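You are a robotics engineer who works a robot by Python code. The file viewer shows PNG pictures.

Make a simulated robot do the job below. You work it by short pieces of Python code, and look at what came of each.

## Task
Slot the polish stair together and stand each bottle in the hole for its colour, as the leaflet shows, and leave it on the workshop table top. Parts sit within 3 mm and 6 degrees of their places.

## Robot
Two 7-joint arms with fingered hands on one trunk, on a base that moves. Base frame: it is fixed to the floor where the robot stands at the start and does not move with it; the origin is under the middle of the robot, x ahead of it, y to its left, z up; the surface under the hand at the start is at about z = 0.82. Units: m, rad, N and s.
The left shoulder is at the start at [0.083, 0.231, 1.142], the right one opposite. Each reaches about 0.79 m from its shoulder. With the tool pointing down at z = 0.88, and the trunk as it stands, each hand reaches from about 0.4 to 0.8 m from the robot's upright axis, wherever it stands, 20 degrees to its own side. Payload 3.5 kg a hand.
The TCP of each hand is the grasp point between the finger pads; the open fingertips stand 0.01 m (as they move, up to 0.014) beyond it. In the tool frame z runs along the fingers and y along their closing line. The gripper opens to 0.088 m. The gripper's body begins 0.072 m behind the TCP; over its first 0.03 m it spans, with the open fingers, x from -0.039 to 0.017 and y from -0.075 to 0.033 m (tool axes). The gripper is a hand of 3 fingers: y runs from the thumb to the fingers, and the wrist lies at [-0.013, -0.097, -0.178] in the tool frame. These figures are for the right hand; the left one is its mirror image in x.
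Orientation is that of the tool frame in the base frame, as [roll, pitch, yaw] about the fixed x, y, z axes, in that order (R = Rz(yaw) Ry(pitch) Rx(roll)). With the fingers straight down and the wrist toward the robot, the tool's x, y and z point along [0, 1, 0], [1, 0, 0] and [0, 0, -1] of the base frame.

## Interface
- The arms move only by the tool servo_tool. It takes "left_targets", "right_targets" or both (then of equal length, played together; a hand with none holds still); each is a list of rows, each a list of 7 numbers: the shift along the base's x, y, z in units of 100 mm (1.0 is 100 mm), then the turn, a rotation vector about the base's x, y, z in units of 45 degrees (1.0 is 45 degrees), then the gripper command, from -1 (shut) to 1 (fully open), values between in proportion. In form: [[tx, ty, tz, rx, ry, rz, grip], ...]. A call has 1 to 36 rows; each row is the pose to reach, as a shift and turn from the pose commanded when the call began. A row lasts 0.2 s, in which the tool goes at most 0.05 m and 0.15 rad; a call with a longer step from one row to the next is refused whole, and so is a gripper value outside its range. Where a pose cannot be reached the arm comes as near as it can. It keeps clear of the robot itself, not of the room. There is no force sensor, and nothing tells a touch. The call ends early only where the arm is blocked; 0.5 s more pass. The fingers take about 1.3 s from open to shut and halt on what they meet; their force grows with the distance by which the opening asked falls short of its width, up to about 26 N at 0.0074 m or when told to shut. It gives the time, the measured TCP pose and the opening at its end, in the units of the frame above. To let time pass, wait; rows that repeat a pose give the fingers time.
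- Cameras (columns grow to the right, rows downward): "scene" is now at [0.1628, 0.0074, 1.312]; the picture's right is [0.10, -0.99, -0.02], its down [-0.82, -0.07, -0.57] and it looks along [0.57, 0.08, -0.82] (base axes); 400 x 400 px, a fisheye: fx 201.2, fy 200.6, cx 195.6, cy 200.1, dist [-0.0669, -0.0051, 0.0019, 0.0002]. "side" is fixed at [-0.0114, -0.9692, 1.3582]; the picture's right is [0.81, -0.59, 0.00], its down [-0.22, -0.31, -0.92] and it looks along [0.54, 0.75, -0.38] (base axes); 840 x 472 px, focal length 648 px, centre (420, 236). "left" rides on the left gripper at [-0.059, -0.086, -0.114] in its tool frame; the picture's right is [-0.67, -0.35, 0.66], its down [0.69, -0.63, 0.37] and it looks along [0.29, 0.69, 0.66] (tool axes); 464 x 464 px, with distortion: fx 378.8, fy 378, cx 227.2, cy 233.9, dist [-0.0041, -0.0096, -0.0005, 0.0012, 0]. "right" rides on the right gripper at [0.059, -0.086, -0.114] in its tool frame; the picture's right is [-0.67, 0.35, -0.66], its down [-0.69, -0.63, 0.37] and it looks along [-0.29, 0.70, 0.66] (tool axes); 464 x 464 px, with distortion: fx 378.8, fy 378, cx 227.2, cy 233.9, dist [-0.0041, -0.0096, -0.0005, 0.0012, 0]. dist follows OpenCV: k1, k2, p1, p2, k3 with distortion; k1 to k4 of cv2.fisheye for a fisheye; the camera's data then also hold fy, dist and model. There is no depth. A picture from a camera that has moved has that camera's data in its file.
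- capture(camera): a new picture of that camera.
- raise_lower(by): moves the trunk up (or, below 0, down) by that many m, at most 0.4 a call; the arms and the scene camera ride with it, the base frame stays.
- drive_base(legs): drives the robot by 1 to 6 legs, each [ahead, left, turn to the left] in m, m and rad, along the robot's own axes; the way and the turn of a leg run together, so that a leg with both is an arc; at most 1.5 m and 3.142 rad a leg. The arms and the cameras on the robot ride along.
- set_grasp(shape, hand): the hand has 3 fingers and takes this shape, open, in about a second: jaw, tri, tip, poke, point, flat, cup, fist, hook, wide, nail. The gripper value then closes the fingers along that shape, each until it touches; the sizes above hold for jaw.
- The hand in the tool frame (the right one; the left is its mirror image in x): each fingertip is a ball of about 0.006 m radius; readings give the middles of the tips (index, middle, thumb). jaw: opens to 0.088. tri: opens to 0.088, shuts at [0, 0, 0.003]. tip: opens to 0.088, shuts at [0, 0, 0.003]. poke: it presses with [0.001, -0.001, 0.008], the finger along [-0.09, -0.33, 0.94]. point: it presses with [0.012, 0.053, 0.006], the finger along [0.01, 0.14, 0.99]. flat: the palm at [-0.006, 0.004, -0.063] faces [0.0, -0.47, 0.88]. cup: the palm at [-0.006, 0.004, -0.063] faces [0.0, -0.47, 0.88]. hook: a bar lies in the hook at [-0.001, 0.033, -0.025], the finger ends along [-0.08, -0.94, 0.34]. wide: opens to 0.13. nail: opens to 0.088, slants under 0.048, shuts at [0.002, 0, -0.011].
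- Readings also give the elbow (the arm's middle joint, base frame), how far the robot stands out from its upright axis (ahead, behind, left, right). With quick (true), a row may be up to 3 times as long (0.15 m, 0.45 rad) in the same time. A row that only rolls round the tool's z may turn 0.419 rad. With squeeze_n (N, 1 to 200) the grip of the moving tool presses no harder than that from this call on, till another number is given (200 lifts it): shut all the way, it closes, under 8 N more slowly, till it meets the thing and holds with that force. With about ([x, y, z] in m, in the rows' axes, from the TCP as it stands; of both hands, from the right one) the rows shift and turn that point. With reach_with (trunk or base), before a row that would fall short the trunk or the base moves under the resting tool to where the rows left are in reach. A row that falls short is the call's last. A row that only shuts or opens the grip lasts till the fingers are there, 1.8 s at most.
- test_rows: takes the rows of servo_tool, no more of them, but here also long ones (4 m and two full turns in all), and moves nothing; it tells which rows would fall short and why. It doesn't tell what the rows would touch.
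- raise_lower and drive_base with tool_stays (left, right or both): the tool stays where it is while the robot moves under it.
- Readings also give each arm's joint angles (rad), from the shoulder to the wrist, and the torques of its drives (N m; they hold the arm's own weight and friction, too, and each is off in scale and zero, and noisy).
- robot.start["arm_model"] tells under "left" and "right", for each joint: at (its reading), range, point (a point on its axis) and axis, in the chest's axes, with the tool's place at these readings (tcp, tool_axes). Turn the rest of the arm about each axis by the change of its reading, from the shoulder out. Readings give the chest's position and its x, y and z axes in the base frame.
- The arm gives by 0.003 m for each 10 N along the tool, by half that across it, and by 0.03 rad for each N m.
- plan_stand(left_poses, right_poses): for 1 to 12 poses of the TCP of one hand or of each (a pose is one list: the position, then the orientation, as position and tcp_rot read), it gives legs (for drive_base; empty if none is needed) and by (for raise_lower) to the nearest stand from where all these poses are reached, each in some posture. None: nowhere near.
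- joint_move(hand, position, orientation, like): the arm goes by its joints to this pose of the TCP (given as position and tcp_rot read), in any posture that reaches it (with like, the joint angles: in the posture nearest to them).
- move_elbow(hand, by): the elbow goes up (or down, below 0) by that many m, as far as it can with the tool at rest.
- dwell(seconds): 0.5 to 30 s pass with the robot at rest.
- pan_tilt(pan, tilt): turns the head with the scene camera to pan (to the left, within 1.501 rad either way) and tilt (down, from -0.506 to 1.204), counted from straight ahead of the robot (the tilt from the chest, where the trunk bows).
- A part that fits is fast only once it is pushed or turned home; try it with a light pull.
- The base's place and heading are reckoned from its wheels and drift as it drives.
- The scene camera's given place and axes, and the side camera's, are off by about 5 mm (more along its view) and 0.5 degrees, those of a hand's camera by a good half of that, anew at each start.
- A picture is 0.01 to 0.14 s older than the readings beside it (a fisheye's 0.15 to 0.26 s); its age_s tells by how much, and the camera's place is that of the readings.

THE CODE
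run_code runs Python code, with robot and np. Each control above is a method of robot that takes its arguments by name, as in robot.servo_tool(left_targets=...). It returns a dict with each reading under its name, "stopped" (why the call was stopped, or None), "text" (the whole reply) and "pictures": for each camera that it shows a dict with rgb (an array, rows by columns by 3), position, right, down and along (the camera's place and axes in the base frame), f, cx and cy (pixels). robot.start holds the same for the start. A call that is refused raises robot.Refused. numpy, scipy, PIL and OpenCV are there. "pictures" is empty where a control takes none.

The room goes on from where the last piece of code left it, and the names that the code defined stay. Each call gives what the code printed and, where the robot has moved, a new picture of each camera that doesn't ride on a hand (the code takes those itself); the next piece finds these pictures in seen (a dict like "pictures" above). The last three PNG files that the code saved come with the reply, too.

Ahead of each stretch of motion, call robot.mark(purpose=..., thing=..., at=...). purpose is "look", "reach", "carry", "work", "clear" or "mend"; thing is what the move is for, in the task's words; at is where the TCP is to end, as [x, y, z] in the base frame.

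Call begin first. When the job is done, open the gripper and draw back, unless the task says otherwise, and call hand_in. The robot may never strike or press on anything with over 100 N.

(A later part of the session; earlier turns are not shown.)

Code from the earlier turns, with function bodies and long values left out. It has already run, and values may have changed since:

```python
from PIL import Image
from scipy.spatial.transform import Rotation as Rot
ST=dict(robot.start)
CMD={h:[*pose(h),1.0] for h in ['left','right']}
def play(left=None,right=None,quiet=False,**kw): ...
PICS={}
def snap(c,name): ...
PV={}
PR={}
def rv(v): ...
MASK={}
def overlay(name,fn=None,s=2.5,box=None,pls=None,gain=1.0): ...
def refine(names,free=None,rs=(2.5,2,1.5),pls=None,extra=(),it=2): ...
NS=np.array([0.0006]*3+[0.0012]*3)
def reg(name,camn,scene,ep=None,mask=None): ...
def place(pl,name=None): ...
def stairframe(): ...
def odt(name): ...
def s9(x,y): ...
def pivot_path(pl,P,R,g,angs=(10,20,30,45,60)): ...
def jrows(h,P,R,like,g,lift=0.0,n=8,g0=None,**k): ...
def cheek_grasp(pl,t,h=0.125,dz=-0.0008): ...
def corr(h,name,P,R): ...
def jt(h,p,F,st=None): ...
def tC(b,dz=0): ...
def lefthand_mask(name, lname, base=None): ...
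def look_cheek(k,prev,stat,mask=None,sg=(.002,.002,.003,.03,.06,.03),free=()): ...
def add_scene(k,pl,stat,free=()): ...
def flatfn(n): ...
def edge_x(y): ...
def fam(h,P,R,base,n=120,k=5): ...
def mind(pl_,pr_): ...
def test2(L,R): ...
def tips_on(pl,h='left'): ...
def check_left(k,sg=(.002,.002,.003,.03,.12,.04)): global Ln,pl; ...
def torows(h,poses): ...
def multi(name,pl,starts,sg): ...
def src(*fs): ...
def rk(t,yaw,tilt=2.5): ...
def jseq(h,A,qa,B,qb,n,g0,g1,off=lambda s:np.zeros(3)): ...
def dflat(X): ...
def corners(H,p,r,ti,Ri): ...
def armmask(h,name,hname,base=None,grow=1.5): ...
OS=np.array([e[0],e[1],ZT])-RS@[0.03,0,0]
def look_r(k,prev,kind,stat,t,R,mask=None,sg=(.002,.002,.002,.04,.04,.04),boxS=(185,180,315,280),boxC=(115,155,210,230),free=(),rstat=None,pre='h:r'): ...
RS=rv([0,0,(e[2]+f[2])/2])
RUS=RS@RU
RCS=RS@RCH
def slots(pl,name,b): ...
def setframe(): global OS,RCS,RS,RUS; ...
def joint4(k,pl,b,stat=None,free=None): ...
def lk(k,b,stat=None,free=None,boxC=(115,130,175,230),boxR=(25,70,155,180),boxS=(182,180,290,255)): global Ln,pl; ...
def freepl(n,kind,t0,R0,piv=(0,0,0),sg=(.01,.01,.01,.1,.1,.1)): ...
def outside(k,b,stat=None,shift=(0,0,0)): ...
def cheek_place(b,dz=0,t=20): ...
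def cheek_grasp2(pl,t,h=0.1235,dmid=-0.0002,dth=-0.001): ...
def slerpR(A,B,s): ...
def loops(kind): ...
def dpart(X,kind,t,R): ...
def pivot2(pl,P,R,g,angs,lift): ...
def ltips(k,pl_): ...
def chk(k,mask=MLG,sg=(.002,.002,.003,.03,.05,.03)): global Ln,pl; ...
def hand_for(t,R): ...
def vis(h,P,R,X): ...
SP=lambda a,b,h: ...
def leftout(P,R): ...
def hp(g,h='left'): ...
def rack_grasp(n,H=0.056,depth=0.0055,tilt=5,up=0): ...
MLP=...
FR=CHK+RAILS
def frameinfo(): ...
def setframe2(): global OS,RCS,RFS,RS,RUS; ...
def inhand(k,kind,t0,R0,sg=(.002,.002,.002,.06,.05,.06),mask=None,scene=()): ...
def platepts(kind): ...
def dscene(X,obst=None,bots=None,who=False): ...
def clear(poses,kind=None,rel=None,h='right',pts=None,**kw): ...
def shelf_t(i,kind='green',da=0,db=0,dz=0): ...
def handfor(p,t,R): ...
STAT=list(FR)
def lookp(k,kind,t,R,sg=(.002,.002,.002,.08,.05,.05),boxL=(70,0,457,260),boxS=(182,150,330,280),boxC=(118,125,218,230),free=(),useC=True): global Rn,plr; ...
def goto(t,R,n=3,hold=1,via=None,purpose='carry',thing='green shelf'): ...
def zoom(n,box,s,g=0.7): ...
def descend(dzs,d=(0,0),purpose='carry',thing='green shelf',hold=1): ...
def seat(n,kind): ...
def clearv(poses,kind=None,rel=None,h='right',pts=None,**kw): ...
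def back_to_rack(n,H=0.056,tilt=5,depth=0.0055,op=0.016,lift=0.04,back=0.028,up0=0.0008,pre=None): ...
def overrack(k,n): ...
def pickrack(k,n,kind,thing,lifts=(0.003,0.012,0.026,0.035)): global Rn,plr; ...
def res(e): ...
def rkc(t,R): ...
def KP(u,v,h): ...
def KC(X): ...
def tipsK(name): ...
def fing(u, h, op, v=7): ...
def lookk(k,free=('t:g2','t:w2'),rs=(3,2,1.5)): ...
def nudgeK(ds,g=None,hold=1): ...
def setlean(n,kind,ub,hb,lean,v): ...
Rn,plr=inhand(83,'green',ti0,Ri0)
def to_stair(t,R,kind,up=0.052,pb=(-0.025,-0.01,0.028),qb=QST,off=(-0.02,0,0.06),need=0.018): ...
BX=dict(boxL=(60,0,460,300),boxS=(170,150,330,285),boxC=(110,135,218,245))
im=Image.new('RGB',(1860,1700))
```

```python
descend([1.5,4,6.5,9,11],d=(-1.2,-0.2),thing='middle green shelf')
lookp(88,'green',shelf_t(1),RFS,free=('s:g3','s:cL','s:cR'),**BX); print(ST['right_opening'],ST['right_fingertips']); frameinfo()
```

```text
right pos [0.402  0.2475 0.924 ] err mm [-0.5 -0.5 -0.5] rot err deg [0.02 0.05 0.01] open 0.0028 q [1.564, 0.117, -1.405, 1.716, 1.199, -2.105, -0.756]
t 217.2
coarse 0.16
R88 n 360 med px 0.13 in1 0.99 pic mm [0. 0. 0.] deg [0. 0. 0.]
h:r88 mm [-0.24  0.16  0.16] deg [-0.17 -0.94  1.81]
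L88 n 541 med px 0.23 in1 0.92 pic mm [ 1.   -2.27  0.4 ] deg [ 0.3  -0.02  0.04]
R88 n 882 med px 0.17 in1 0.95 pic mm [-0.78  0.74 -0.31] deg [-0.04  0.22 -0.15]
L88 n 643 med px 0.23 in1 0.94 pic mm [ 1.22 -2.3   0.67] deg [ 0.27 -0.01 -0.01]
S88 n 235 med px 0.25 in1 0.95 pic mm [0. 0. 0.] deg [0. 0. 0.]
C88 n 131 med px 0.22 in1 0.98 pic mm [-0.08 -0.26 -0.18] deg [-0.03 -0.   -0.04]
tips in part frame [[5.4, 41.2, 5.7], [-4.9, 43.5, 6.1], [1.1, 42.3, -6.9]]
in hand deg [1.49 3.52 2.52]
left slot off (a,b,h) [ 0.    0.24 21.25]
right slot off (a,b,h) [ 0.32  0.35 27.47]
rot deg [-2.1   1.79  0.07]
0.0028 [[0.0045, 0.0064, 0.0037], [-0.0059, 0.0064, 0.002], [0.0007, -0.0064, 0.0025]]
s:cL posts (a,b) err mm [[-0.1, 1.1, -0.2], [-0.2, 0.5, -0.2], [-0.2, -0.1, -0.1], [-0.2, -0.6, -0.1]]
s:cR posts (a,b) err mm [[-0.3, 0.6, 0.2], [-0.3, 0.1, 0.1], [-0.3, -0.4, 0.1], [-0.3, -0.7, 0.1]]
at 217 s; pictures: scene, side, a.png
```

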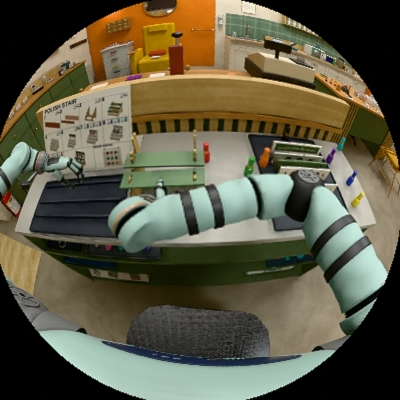

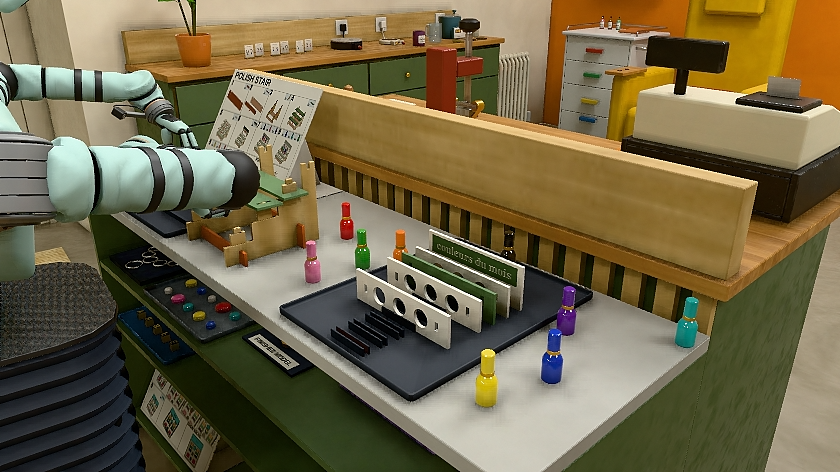

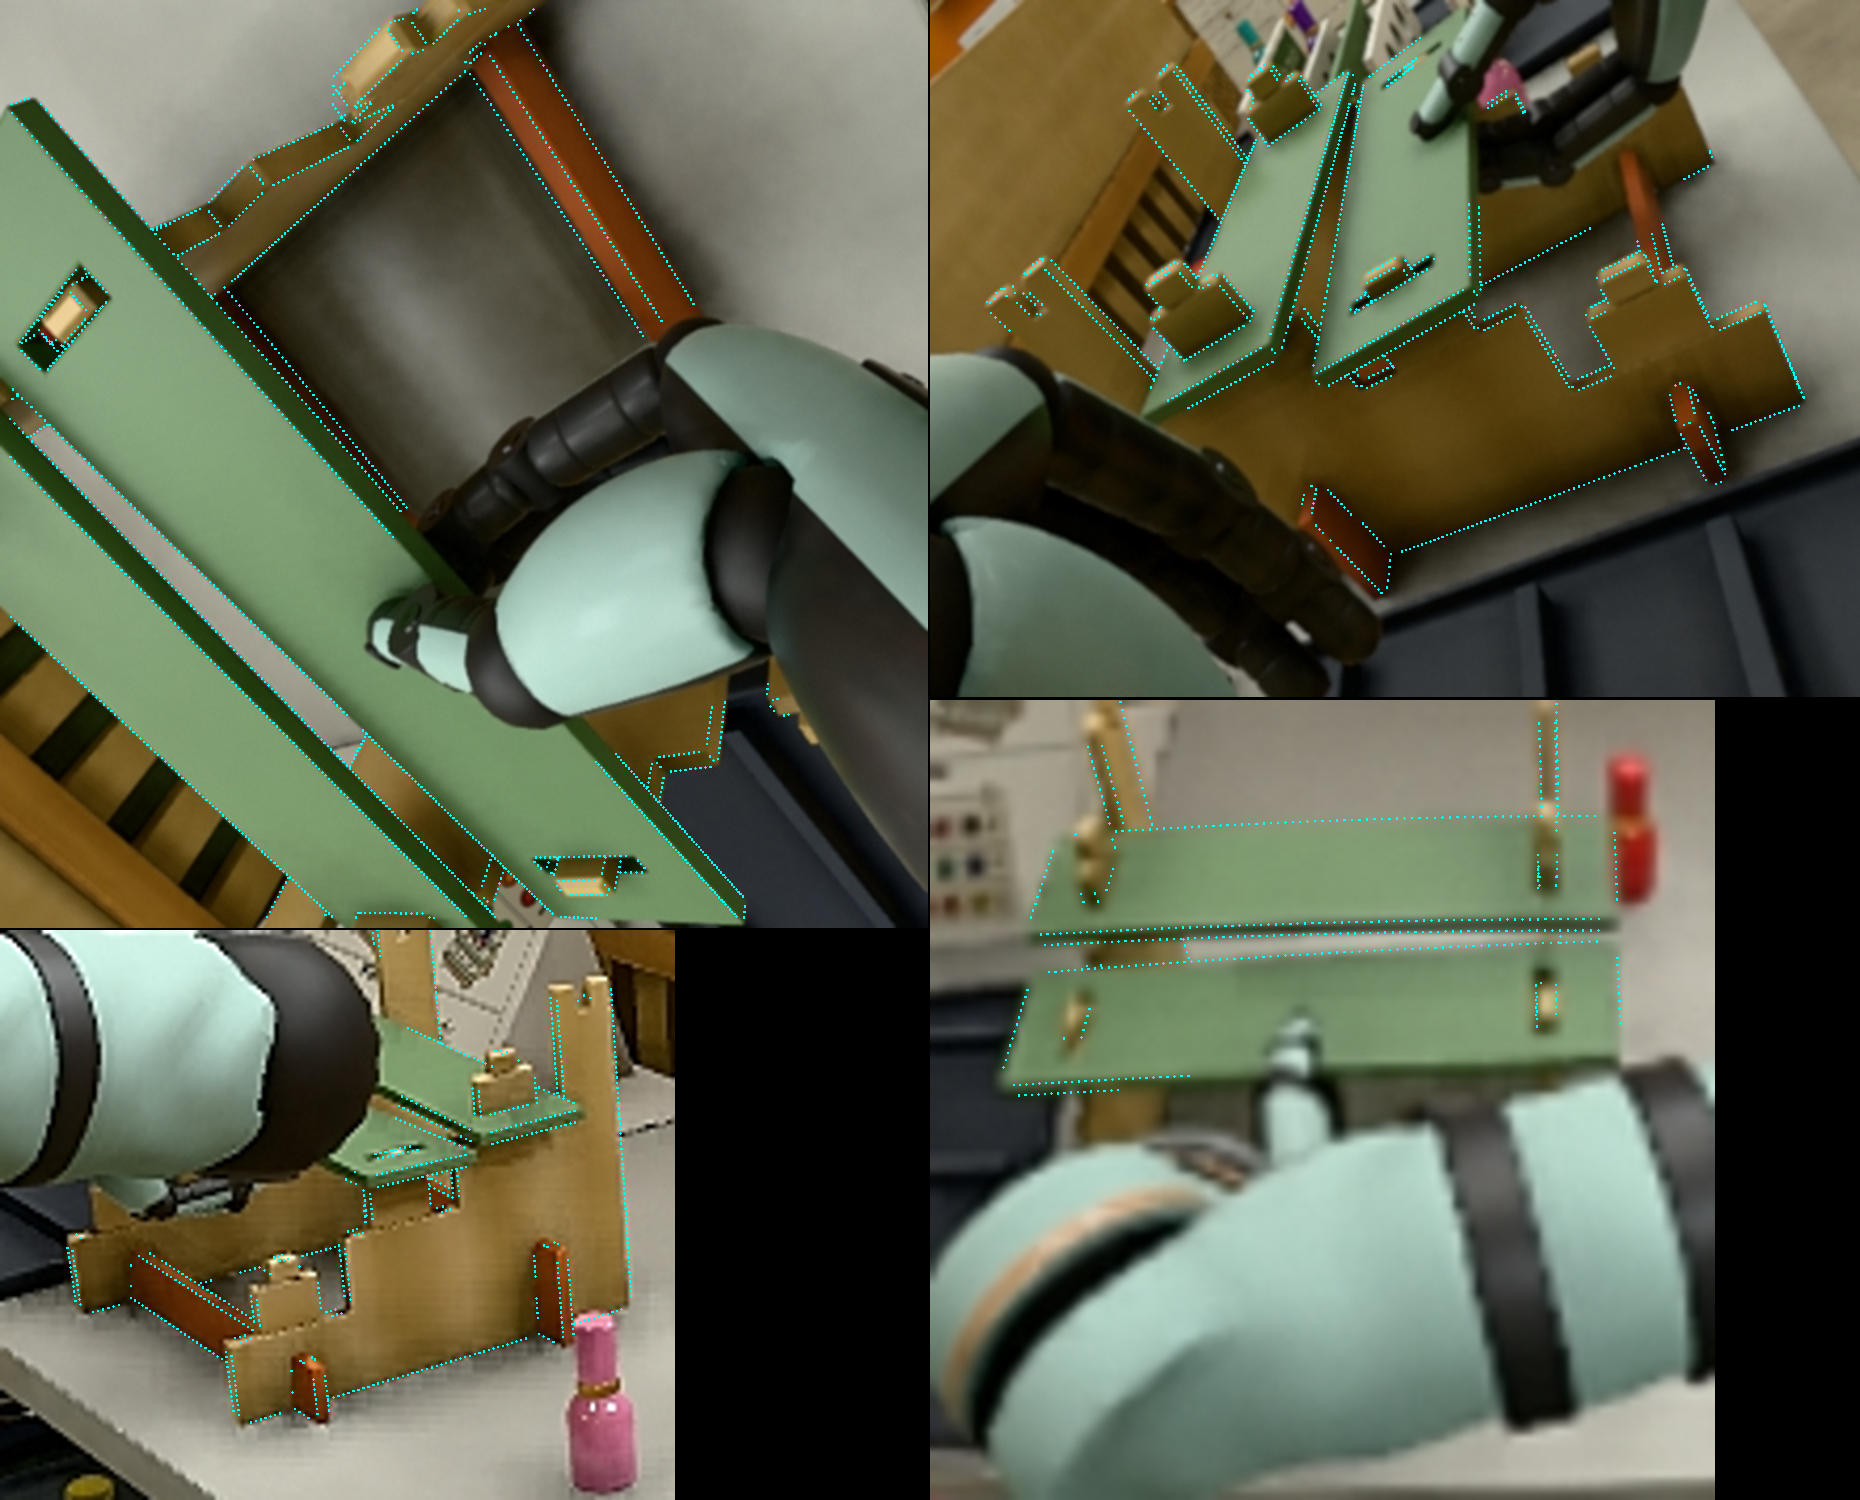

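```python
descend([2.5,5,7.5,10,13],d=(-0.3,0),thing='middle green shelf')
lookp(89,'green',shelf_t(1),RFS,free=('s:g3','s:cL','s:cR'),**BX); print(ST['right_opening'],ST['right_fingertips']); frameinfo()
```

```text
right pos [0.4014 0.249  0.9112] err mm [-0.8  1.  -0.3] rot err deg [ 0.03 -0.    0.02] open 0.0028 q [1.546, 0.108, -1.431, 1.7, 1.162, -2.077, -0.759]
t 218.6
coarse 0.36
R89 n 325 med px 0.13 in1 0.98 pic mm [0. 0. 0.] deg [0. 0. 0.]
h:r89 mm [ 1.09 -0.02 -0.28] deg [-0.1   0.11  0.26]
L89 n 565 med px 0.31 in1 0.88 pic mm [ 1.06 -2.26  0.5 ] deg [ 0.24 -0.05 -0.05]
R89 n 658 med px 0.20 in1 0.93 pic mm [-0.29  0.76 -0.64] deg [0.08 0.25 0.17]
L89 n 641 med px 0.26 in1 0.89 pic mm [ 0.24 -1.85  0.57] deg [ 0.23 -0.17  0.08]
S89 n 217 med px 0.22 in1 0.94 pic mm [0. 0. 0.] deg [0. 0. 0.]
C89 n 162 med px 0.25 in1 0.90 pic mm [-0.02 -0.11 -0.27] deg [-0.03  0.01  0.01]
tips in part frame [[5.4, 40.8, 6.0], [-5.6, 43.1, 6.4], [0.4, 41.9, -6.7]]
in hand deg [1.37 3.95 2.5 ]
left slot off (a,b,h) [-0.49 -0.78  7.26]
right slot off (a,b,h) [-0.74 -0.65 14.  ]
rot deg [-2.27  1.65 -0.12]
0.0028 [[0.0052, 0.0064, 0.0036], [-0.0059, 0.0064, 0.002], [0.0007, -0.0064, 0.0025]]
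s:cL posts (a,b) err mm [[0.1, 1.7, 0.3], [0.2, 1.1, 0.2], [0.2, 0.5, 0.1], [0.3, 0.0, 0.1]]
s:cR posts (a,b) err mm [[0.1, 0.4, 0.2], [0.1, 0.3, 0.2], [0.1, 0.2, 0.1], [0.1, 0.1, 0.1]]
at 219 s; pictures: scene, side, a.png
```

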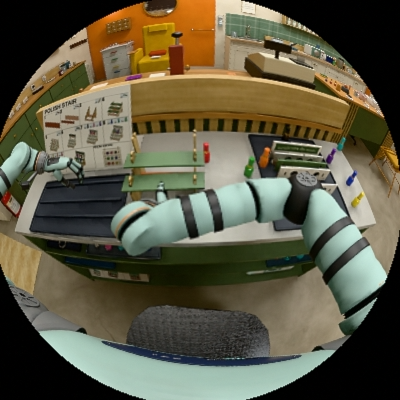

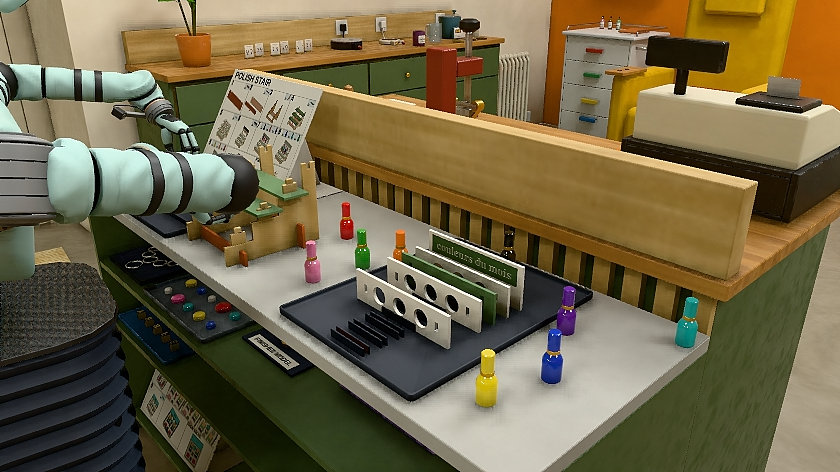

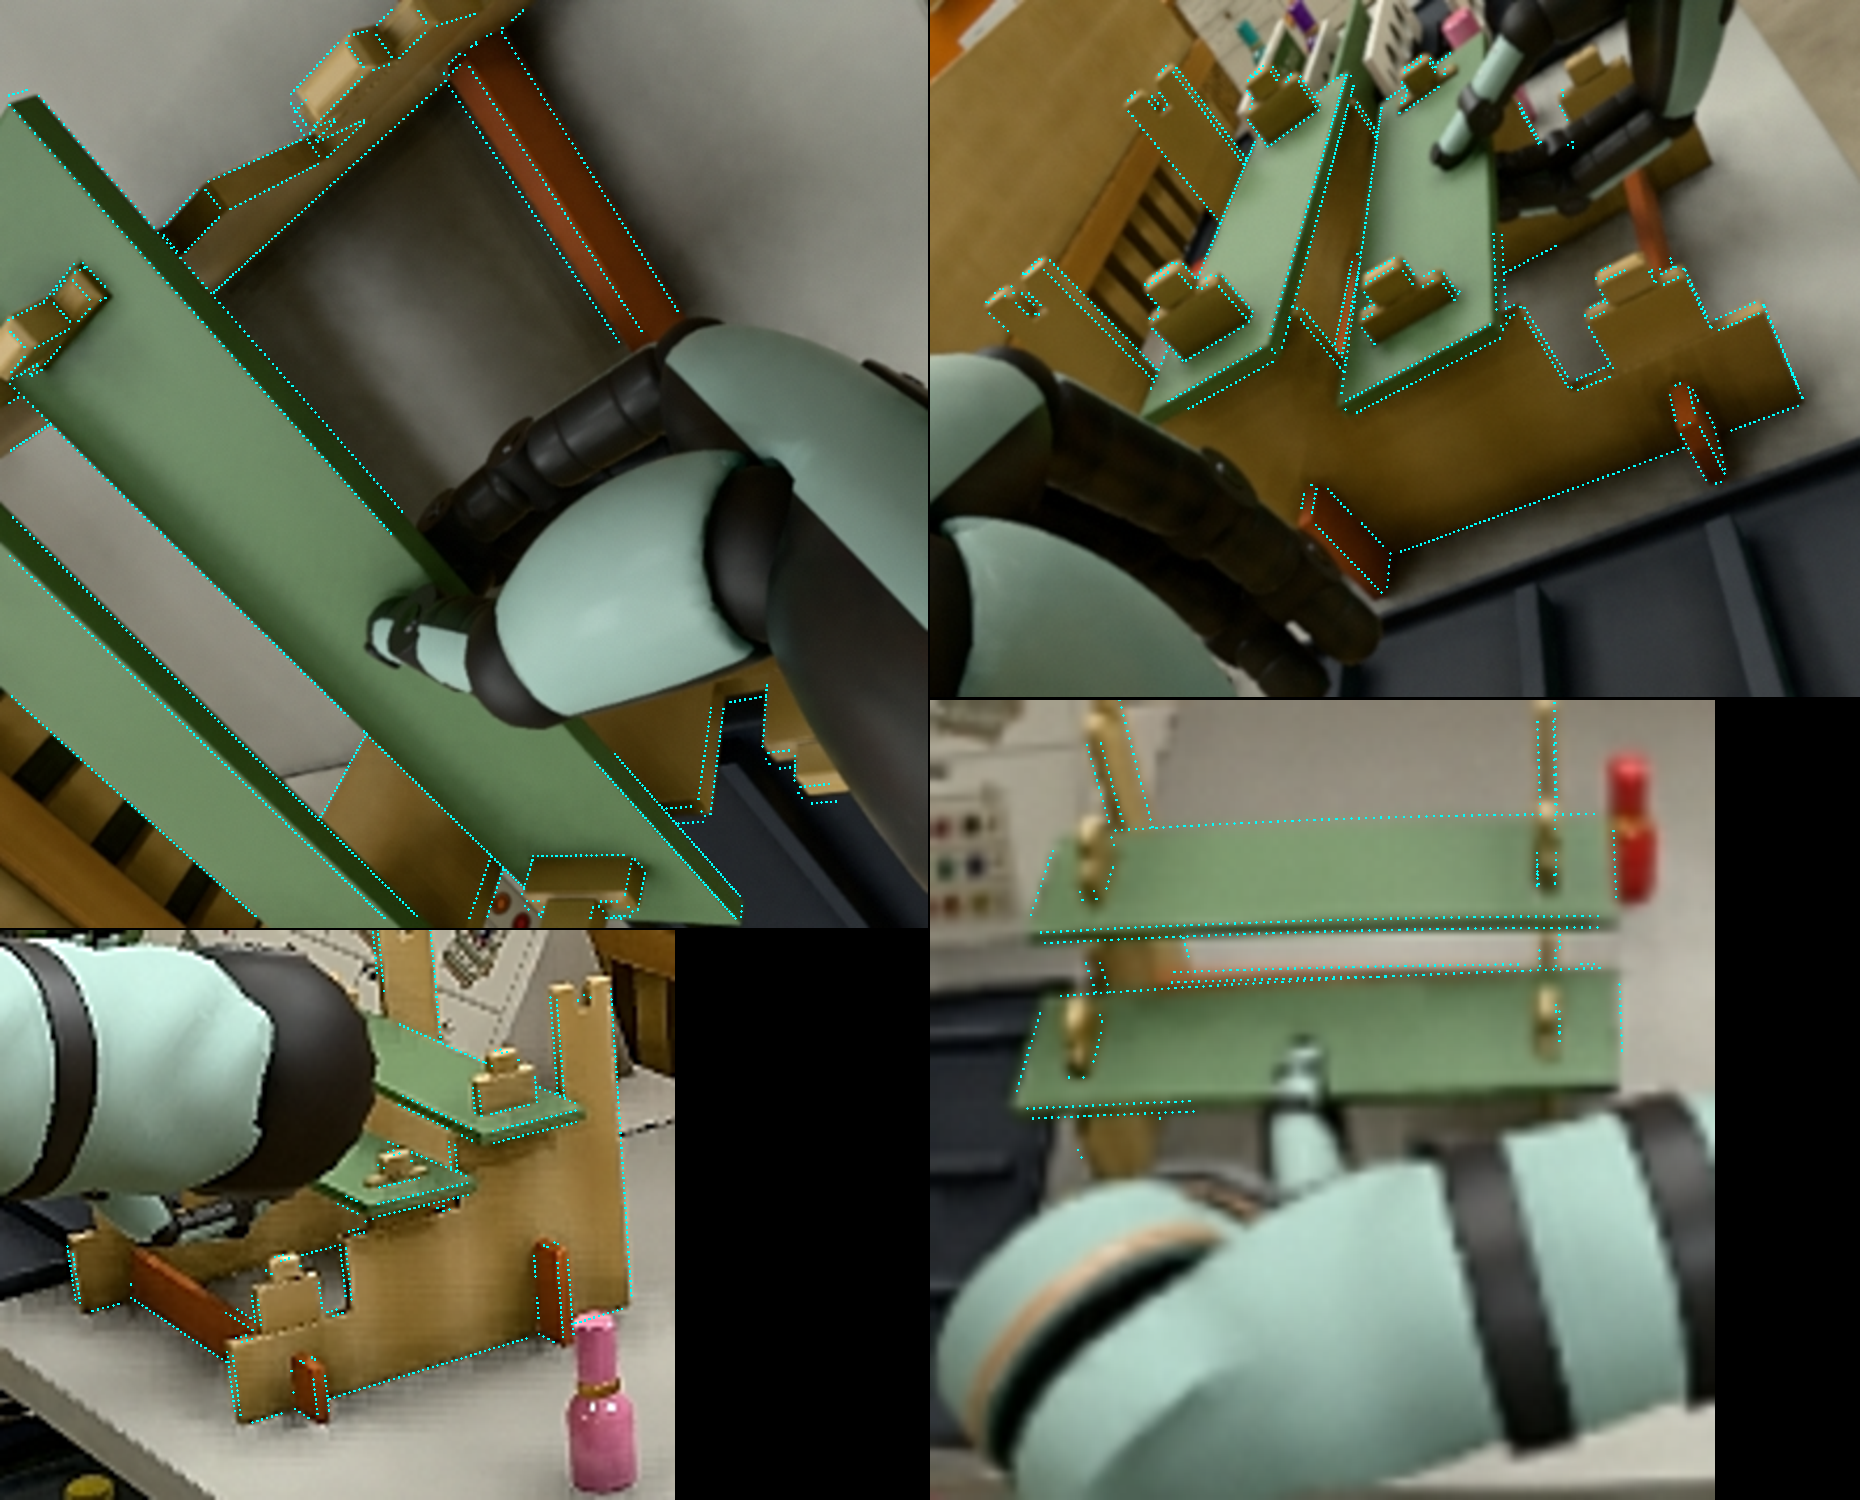

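```python
def lower(dz,roll=0,pitch=0,n=4,d=(0,0),thing='green shelf',hold=1):
    P0,R0_,g=CMD['right']; pr_=[]
    for i in range(1,n+1):
        s=i/n; pr_.append((P0+RS@[d[0]*1e-3*s,d[1]*1e-3*s,-dz*1e-3*s],rv(RS@np.radians([roll*s,pitch*s,0]))@R0_,g))
    pr_+=[pr_[-1]]*hold; robot.mark(purpose='carry',thing=thing,at=[float(x) for x in pr_[-1][0]]); play(right=pr_)
lower(10.4,roll=2.0,pitch=-0.8,n=5,thing='middle green shelf')
lookp(90,'green',shelf_t(1),RFS,free=('s:g3','s:cL','s:cR'),**BX); print(ST['right_opening'],ST['right_fingertips']); frameinfo()
```

```text
right pos [0.4024 0.2482 0.9008] err mm [ 0.2  0.2 -0.3] rot err deg [-0.23 -0.15  0.08] open 0.0015 q [1.524, 0.11, -1.457, 1.702, 1.096, -2.037, -0.744]
t 220.3
coarse 0.29
R90 n 317 med px 0.12 in1 0.99 pic mm [0. 0. 0.] deg [0. 0. 0.]
h:r90 mm [-0.35  1.82  1.02] deg [ 1.85 -0.52  0.69]
L90 n 563 med px 0.25 in1 0.89 pic mm [ 1.05 -1.87  0.57] deg [ 0.23 -0.02 -0.01]
R90 n 732 med px 0.15 in1 0.94 pic mm [-0.08  0.62 -0.66] deg [-0.01  0.3  -0.15]
L90 n 618 med px 0.32 in1 0.88 pic mm [ 0.85 -1.36  0.3 ] deg [ 0.21 -0.05 -0.02]
S90 n 217 med px 0.24 in1 0.96 pic mm [0. 0. 0.] deg [0. 0. 0.]
C90 n 175 med px 0.34 in1 0.94 pic mm [-0.61  0.07 -0.41] deg [-0.01  0.08  0.03]
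tips in part frame [[4.9, 41.7, 4.6], [-10.8, 44.0, 5.6], [1.6, 43.9, -6.6]]
in hand deg [3.09 3.74 2.95]
left slot off (a,b,h) [-0.85  0.46 -0.17]
right slot off (a,b,h) [-1.74  0.47 -0.43]
rot deg [ 0.09 -0.98 -0.3 ]
0.0015 [[0.0039, 0.0065, 0.0036], [-0.0119, 0.0068, 0.0024], [0.001, -0.0047, 0.001]]
s:cL posts (a,b) err mm [[0.1, 2.6, 0.4], [0.2, 1.9, 0.3], [0.2, 1.2, 0.2], [0.3, 0.7, 0.1]]
s:cR posts (a,b) err mm [[0.2, 0.5, 0.2], [0.3, 0.3, 0.0], [0.3, 0.1, -0.1], [0.4, -0.1, -0.2]]
at 220 s; pictures: scene, side, a.png
```

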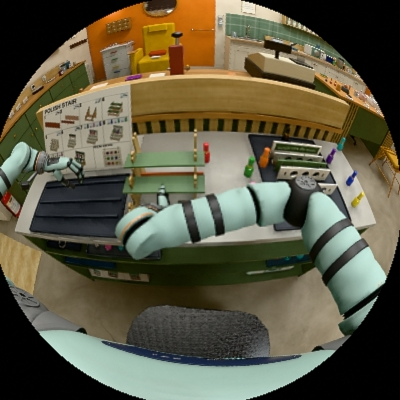

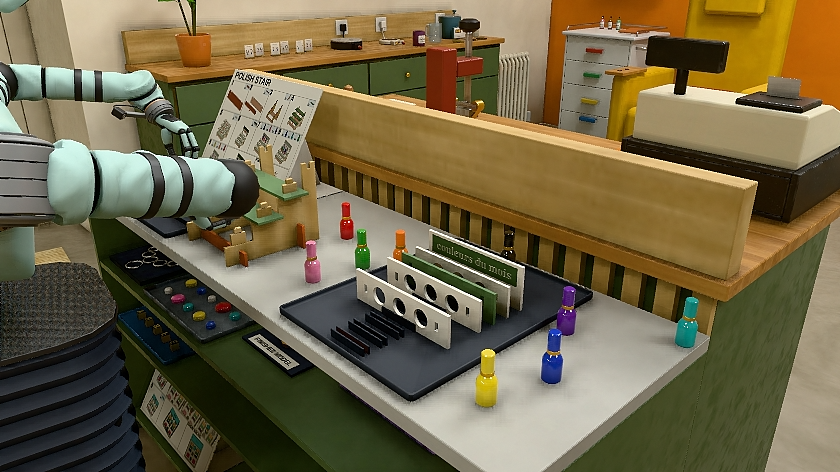

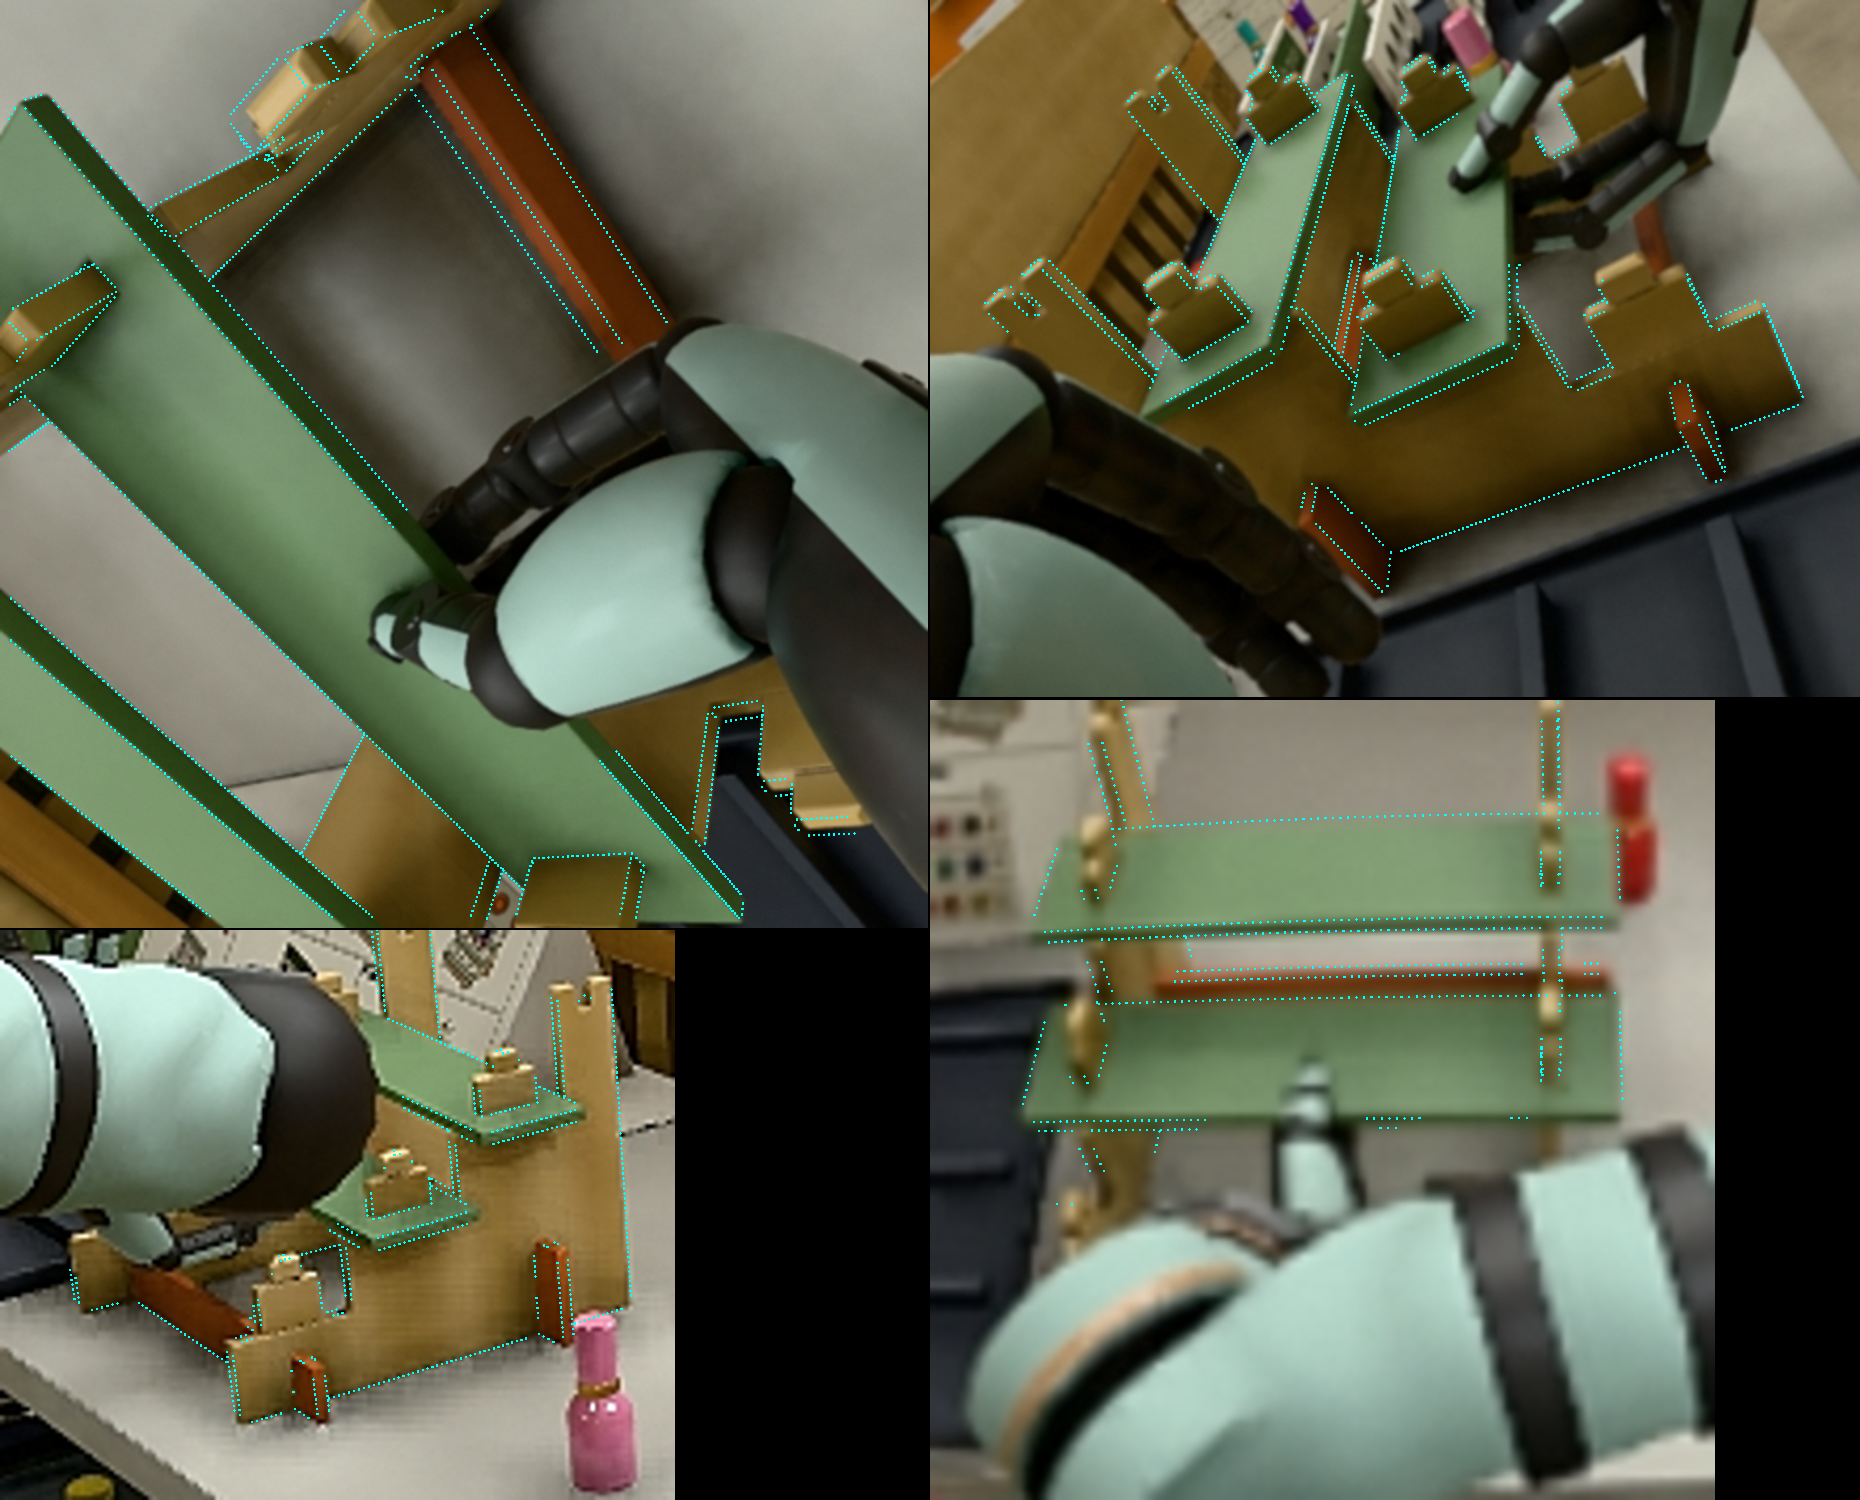

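```python
seat('s:g2','green')
for o in FR:
    t,R=place(o); print(o,((t-OS)@RS*1e3).round(1),np.degrees(Rot.from_matrix(R@(RCS if o[:3]=='s:c' else RUS).T).as_rotvec()@RS).round(2))
print('edge a',[(edge_x(y)-SP(0,b,0)[0]).round(4) for b in(0.1,0,-0.1) for y in[SP(0,b,0)[1]]])
print(loops('railF'))
pr_,Pg,Rg,ok=back_to_rack('g3',tilt=10,depth=0.009,op=0.014,back=0.03,up0=0.001)
```

```text
s:cL [-0.  87.8  0.5] [-0.3   0.11 -0.86]
s:cR [  0.1 -84.5   0.2] [-0.11  0.12 -0.27]
t:railF2 [30.   0.4  0. ] [ 0.    0.   -0.22]
t:railB2 [159.8  -0.1   0. ] [ 0.   0.  -0.2]
edge a [np.float64(-0.0454), np.float64(-0.0437), np.float64(-0.0419)]
[array([[-0.11  ,  0.    ],
       [ 0.11  ,  0.    ],
       [ 0.11  ,  0.028 ],
       [ 0.0905,  0.028 ],
       [ 0.0885,  0.025 ],
       [ 0.0885,  0.014 ],
       [ 0.0816,  0.014 ],
       [ 0.0816,  0.025 ],
       [ 0.0796,  0.028 ],
       [-0.0796,  0.028 ],
       [-0.0816,  0.025 ],
       [-0.0816,  0.014 ],
       [-0.0885,  0.014 ],
       [-0.0885,  0.025 ],
       [-0.0905,  0.028 ],
       [-0.11  ,  0.028 ]])]
30 k 1.2
0hs:g2 0hs:g2 0hs:g2 5hs:g2 22hs:g2 38hs:g2 45hs:g2 51hs:g2 52hs:g2 46hs:cR 38hs:cR 34hs:cR 32hs:cR 31hs:cR 26hs:cR 31hs:cR 32hs:g3 39hs:g3 57h:pink 55h:pink 44hgreen 40hgreen 48hgreen 43hrk:w2 38hrk:w2 35hrk:w2 34hrk:w2 31hrk:g3 15hrk:g3 9hrk:g3
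every row is in reach
at 220 s; pictures: scene, side
```

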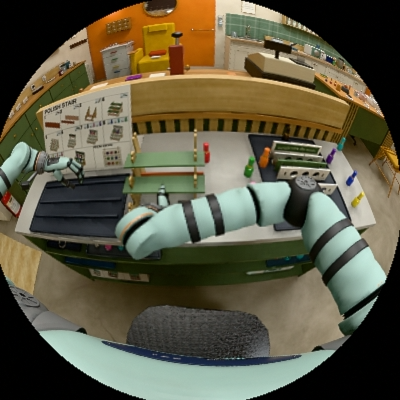

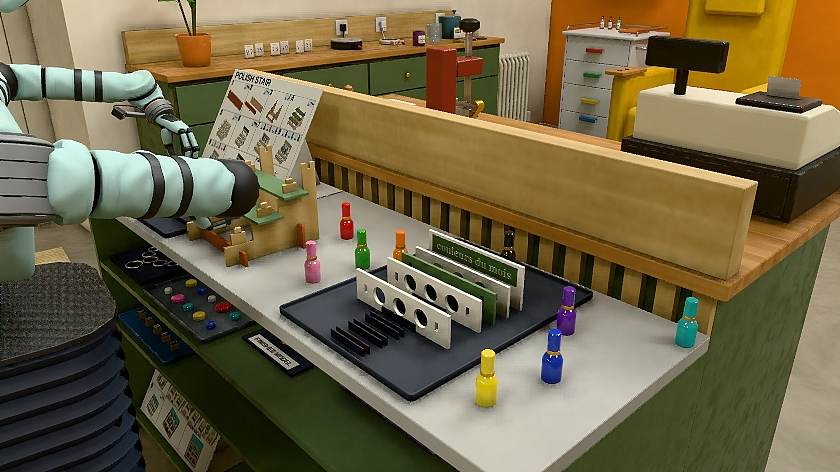

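```python
robot.mark(purpose='clear',thing='middle green shelf',at=[float(x) for x in pr_[6][0]]); 
robot.mark(purpose='reach',thing='lowest green shelf',at=[float(x) for x in pr_[-1][0]])
play(right=pr_+[pr_[-1]])
Rn=overrack(91,'g3')
def relook(k,free=None,boxL=(60,0,460,300),boxS=(170,150,330,285),boxC=(110,125,220,245),extra=()):
    Ln_,Sn,Cn='L%d'%k,'S%d'%k,'C%d'%k
    for c_,n in(('left',Ln_),('side',Sn),('scene',Cn)): snap(c_,n)
    reg(Ln_,'left',STAT,None,MLP); PR['pic:'+Ln_]=(np.zeros(6),NS*2); PV['pic:'+Ln_][:]=PV['pic:L67']
    reg(Sn,'side',STAT); reg(Cn,'scene',STAT)
    if 'R%d'%k in PICS: MASK[Sn]=armmask('right',Sn,'R%d'%k); MASK[Cn]=armmask('right',Cn,'R%d'%k)
    refine([Ln_],free=lambda n:n=='pic:'+Ln_,rs=(3,2))
    refine([Ln_,Sn,Cn]+list(extra),free=lambda n:n in['pic:'+Ln_,'pic:'+Cn]+list(STAT if free is None else free),rs=(3,2,1.5)); frameinfo()
    for o in STAT[4:]:
        t,R=place(o); print(o,[((t+R@[x,0.028,0]-OS)@RS*1e3).round(1).tolist() for x in(-.085,.085)],np.degrees(Rot.from_matrix(R@RFS.T).as_rotvec()@RS).round(2))
    im=Image.new('RGB',(1860,1500)); im.paste(overlay(Ln_,s=min(930/(boxL[2]-boxL[0]),900/(boxL[3]-boxL[1])),box=boxL),(0,0)); im.paste(overlay(Sn,s=min(930/(boxS[2]-boxS[0]),780/(boxS[3]-boxS[1])),box=boxS),(0,710)); im.paste(overlay(Cn,s=min(930/(boxC[2]-boxC[0]),1000/(boxC[3]-boxC[1])),box=boxC),(930,0)); im.save('b.png')
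relook(91)
```

```text
right pos [ 0.5921 -0.2012  0.8966] err mm [-0.1  0.3 -0.4] rot err deg [-0.04  0.28  0.  ] open 0.0139 q [0.857, 0.843, -0.314, 1.459, 1.133, -1.295, 0.637]
t 227.3
R91 n 786 med px 0.17 in1 0.99 pic mm [ 0.05 -0.81  0.4 ] deg [0.06 0.1  0.04]
R91 n 784 med px 0.15 in1 0.99 pic mm [ 0.07 -0.86  0.39] deg [0.07 0.1  0.06]
tool err [ 0.0006  0.     -0.0008] [-0.0002 -0.0001  0.0011  0.0023]
L91 n 826 med px 0.38 in1 0.81 pic mm [ 0.75 -1.12  0.04] deg [ 0.2  -0.08  0.02]
L91 n 809 med px 0.22 in1 0.93 pic mm [ 0.56 -1.36  0.7 ] deg [ 0.11 -0.11 -0.  ]
S91 n 282 med px 0.19 in1 0.94 pic mm [0. 0. 0.] deg [0. 0. 0.]
C91 n 279 med px 0.29 in1 0.89 pic mm [ 0.14 -0.17 -0.38] deg [-0.03  0.01 -0.02]
s:cL posts (a,b) err mm [[0.4, 0.6, -0.2], [0.3, 0.3, -0.1], [0.3, 0.0, -0.1], [0.2, -0.2, -0.0]]
s:cR posts (a,b) err mm [[-0.1, -0.1, -0.4], [-0.2, -0.3, -0.4], [-0.2, -0.5, -0.3], [-0.2, -0.7, -0.3]]
s:g3 [[150.9, 85.1, 114.9], [150.2, -84.9, 114.9]] [-0.01 -0.03 -0.23]
s:g2 [[90.3, 84.4, 78.6], [89.7, -85.6, 78.8]] [-0.07 -0.16 -0.2 ]
at 227 s; pictures: scene, side, a.png, b.png
```

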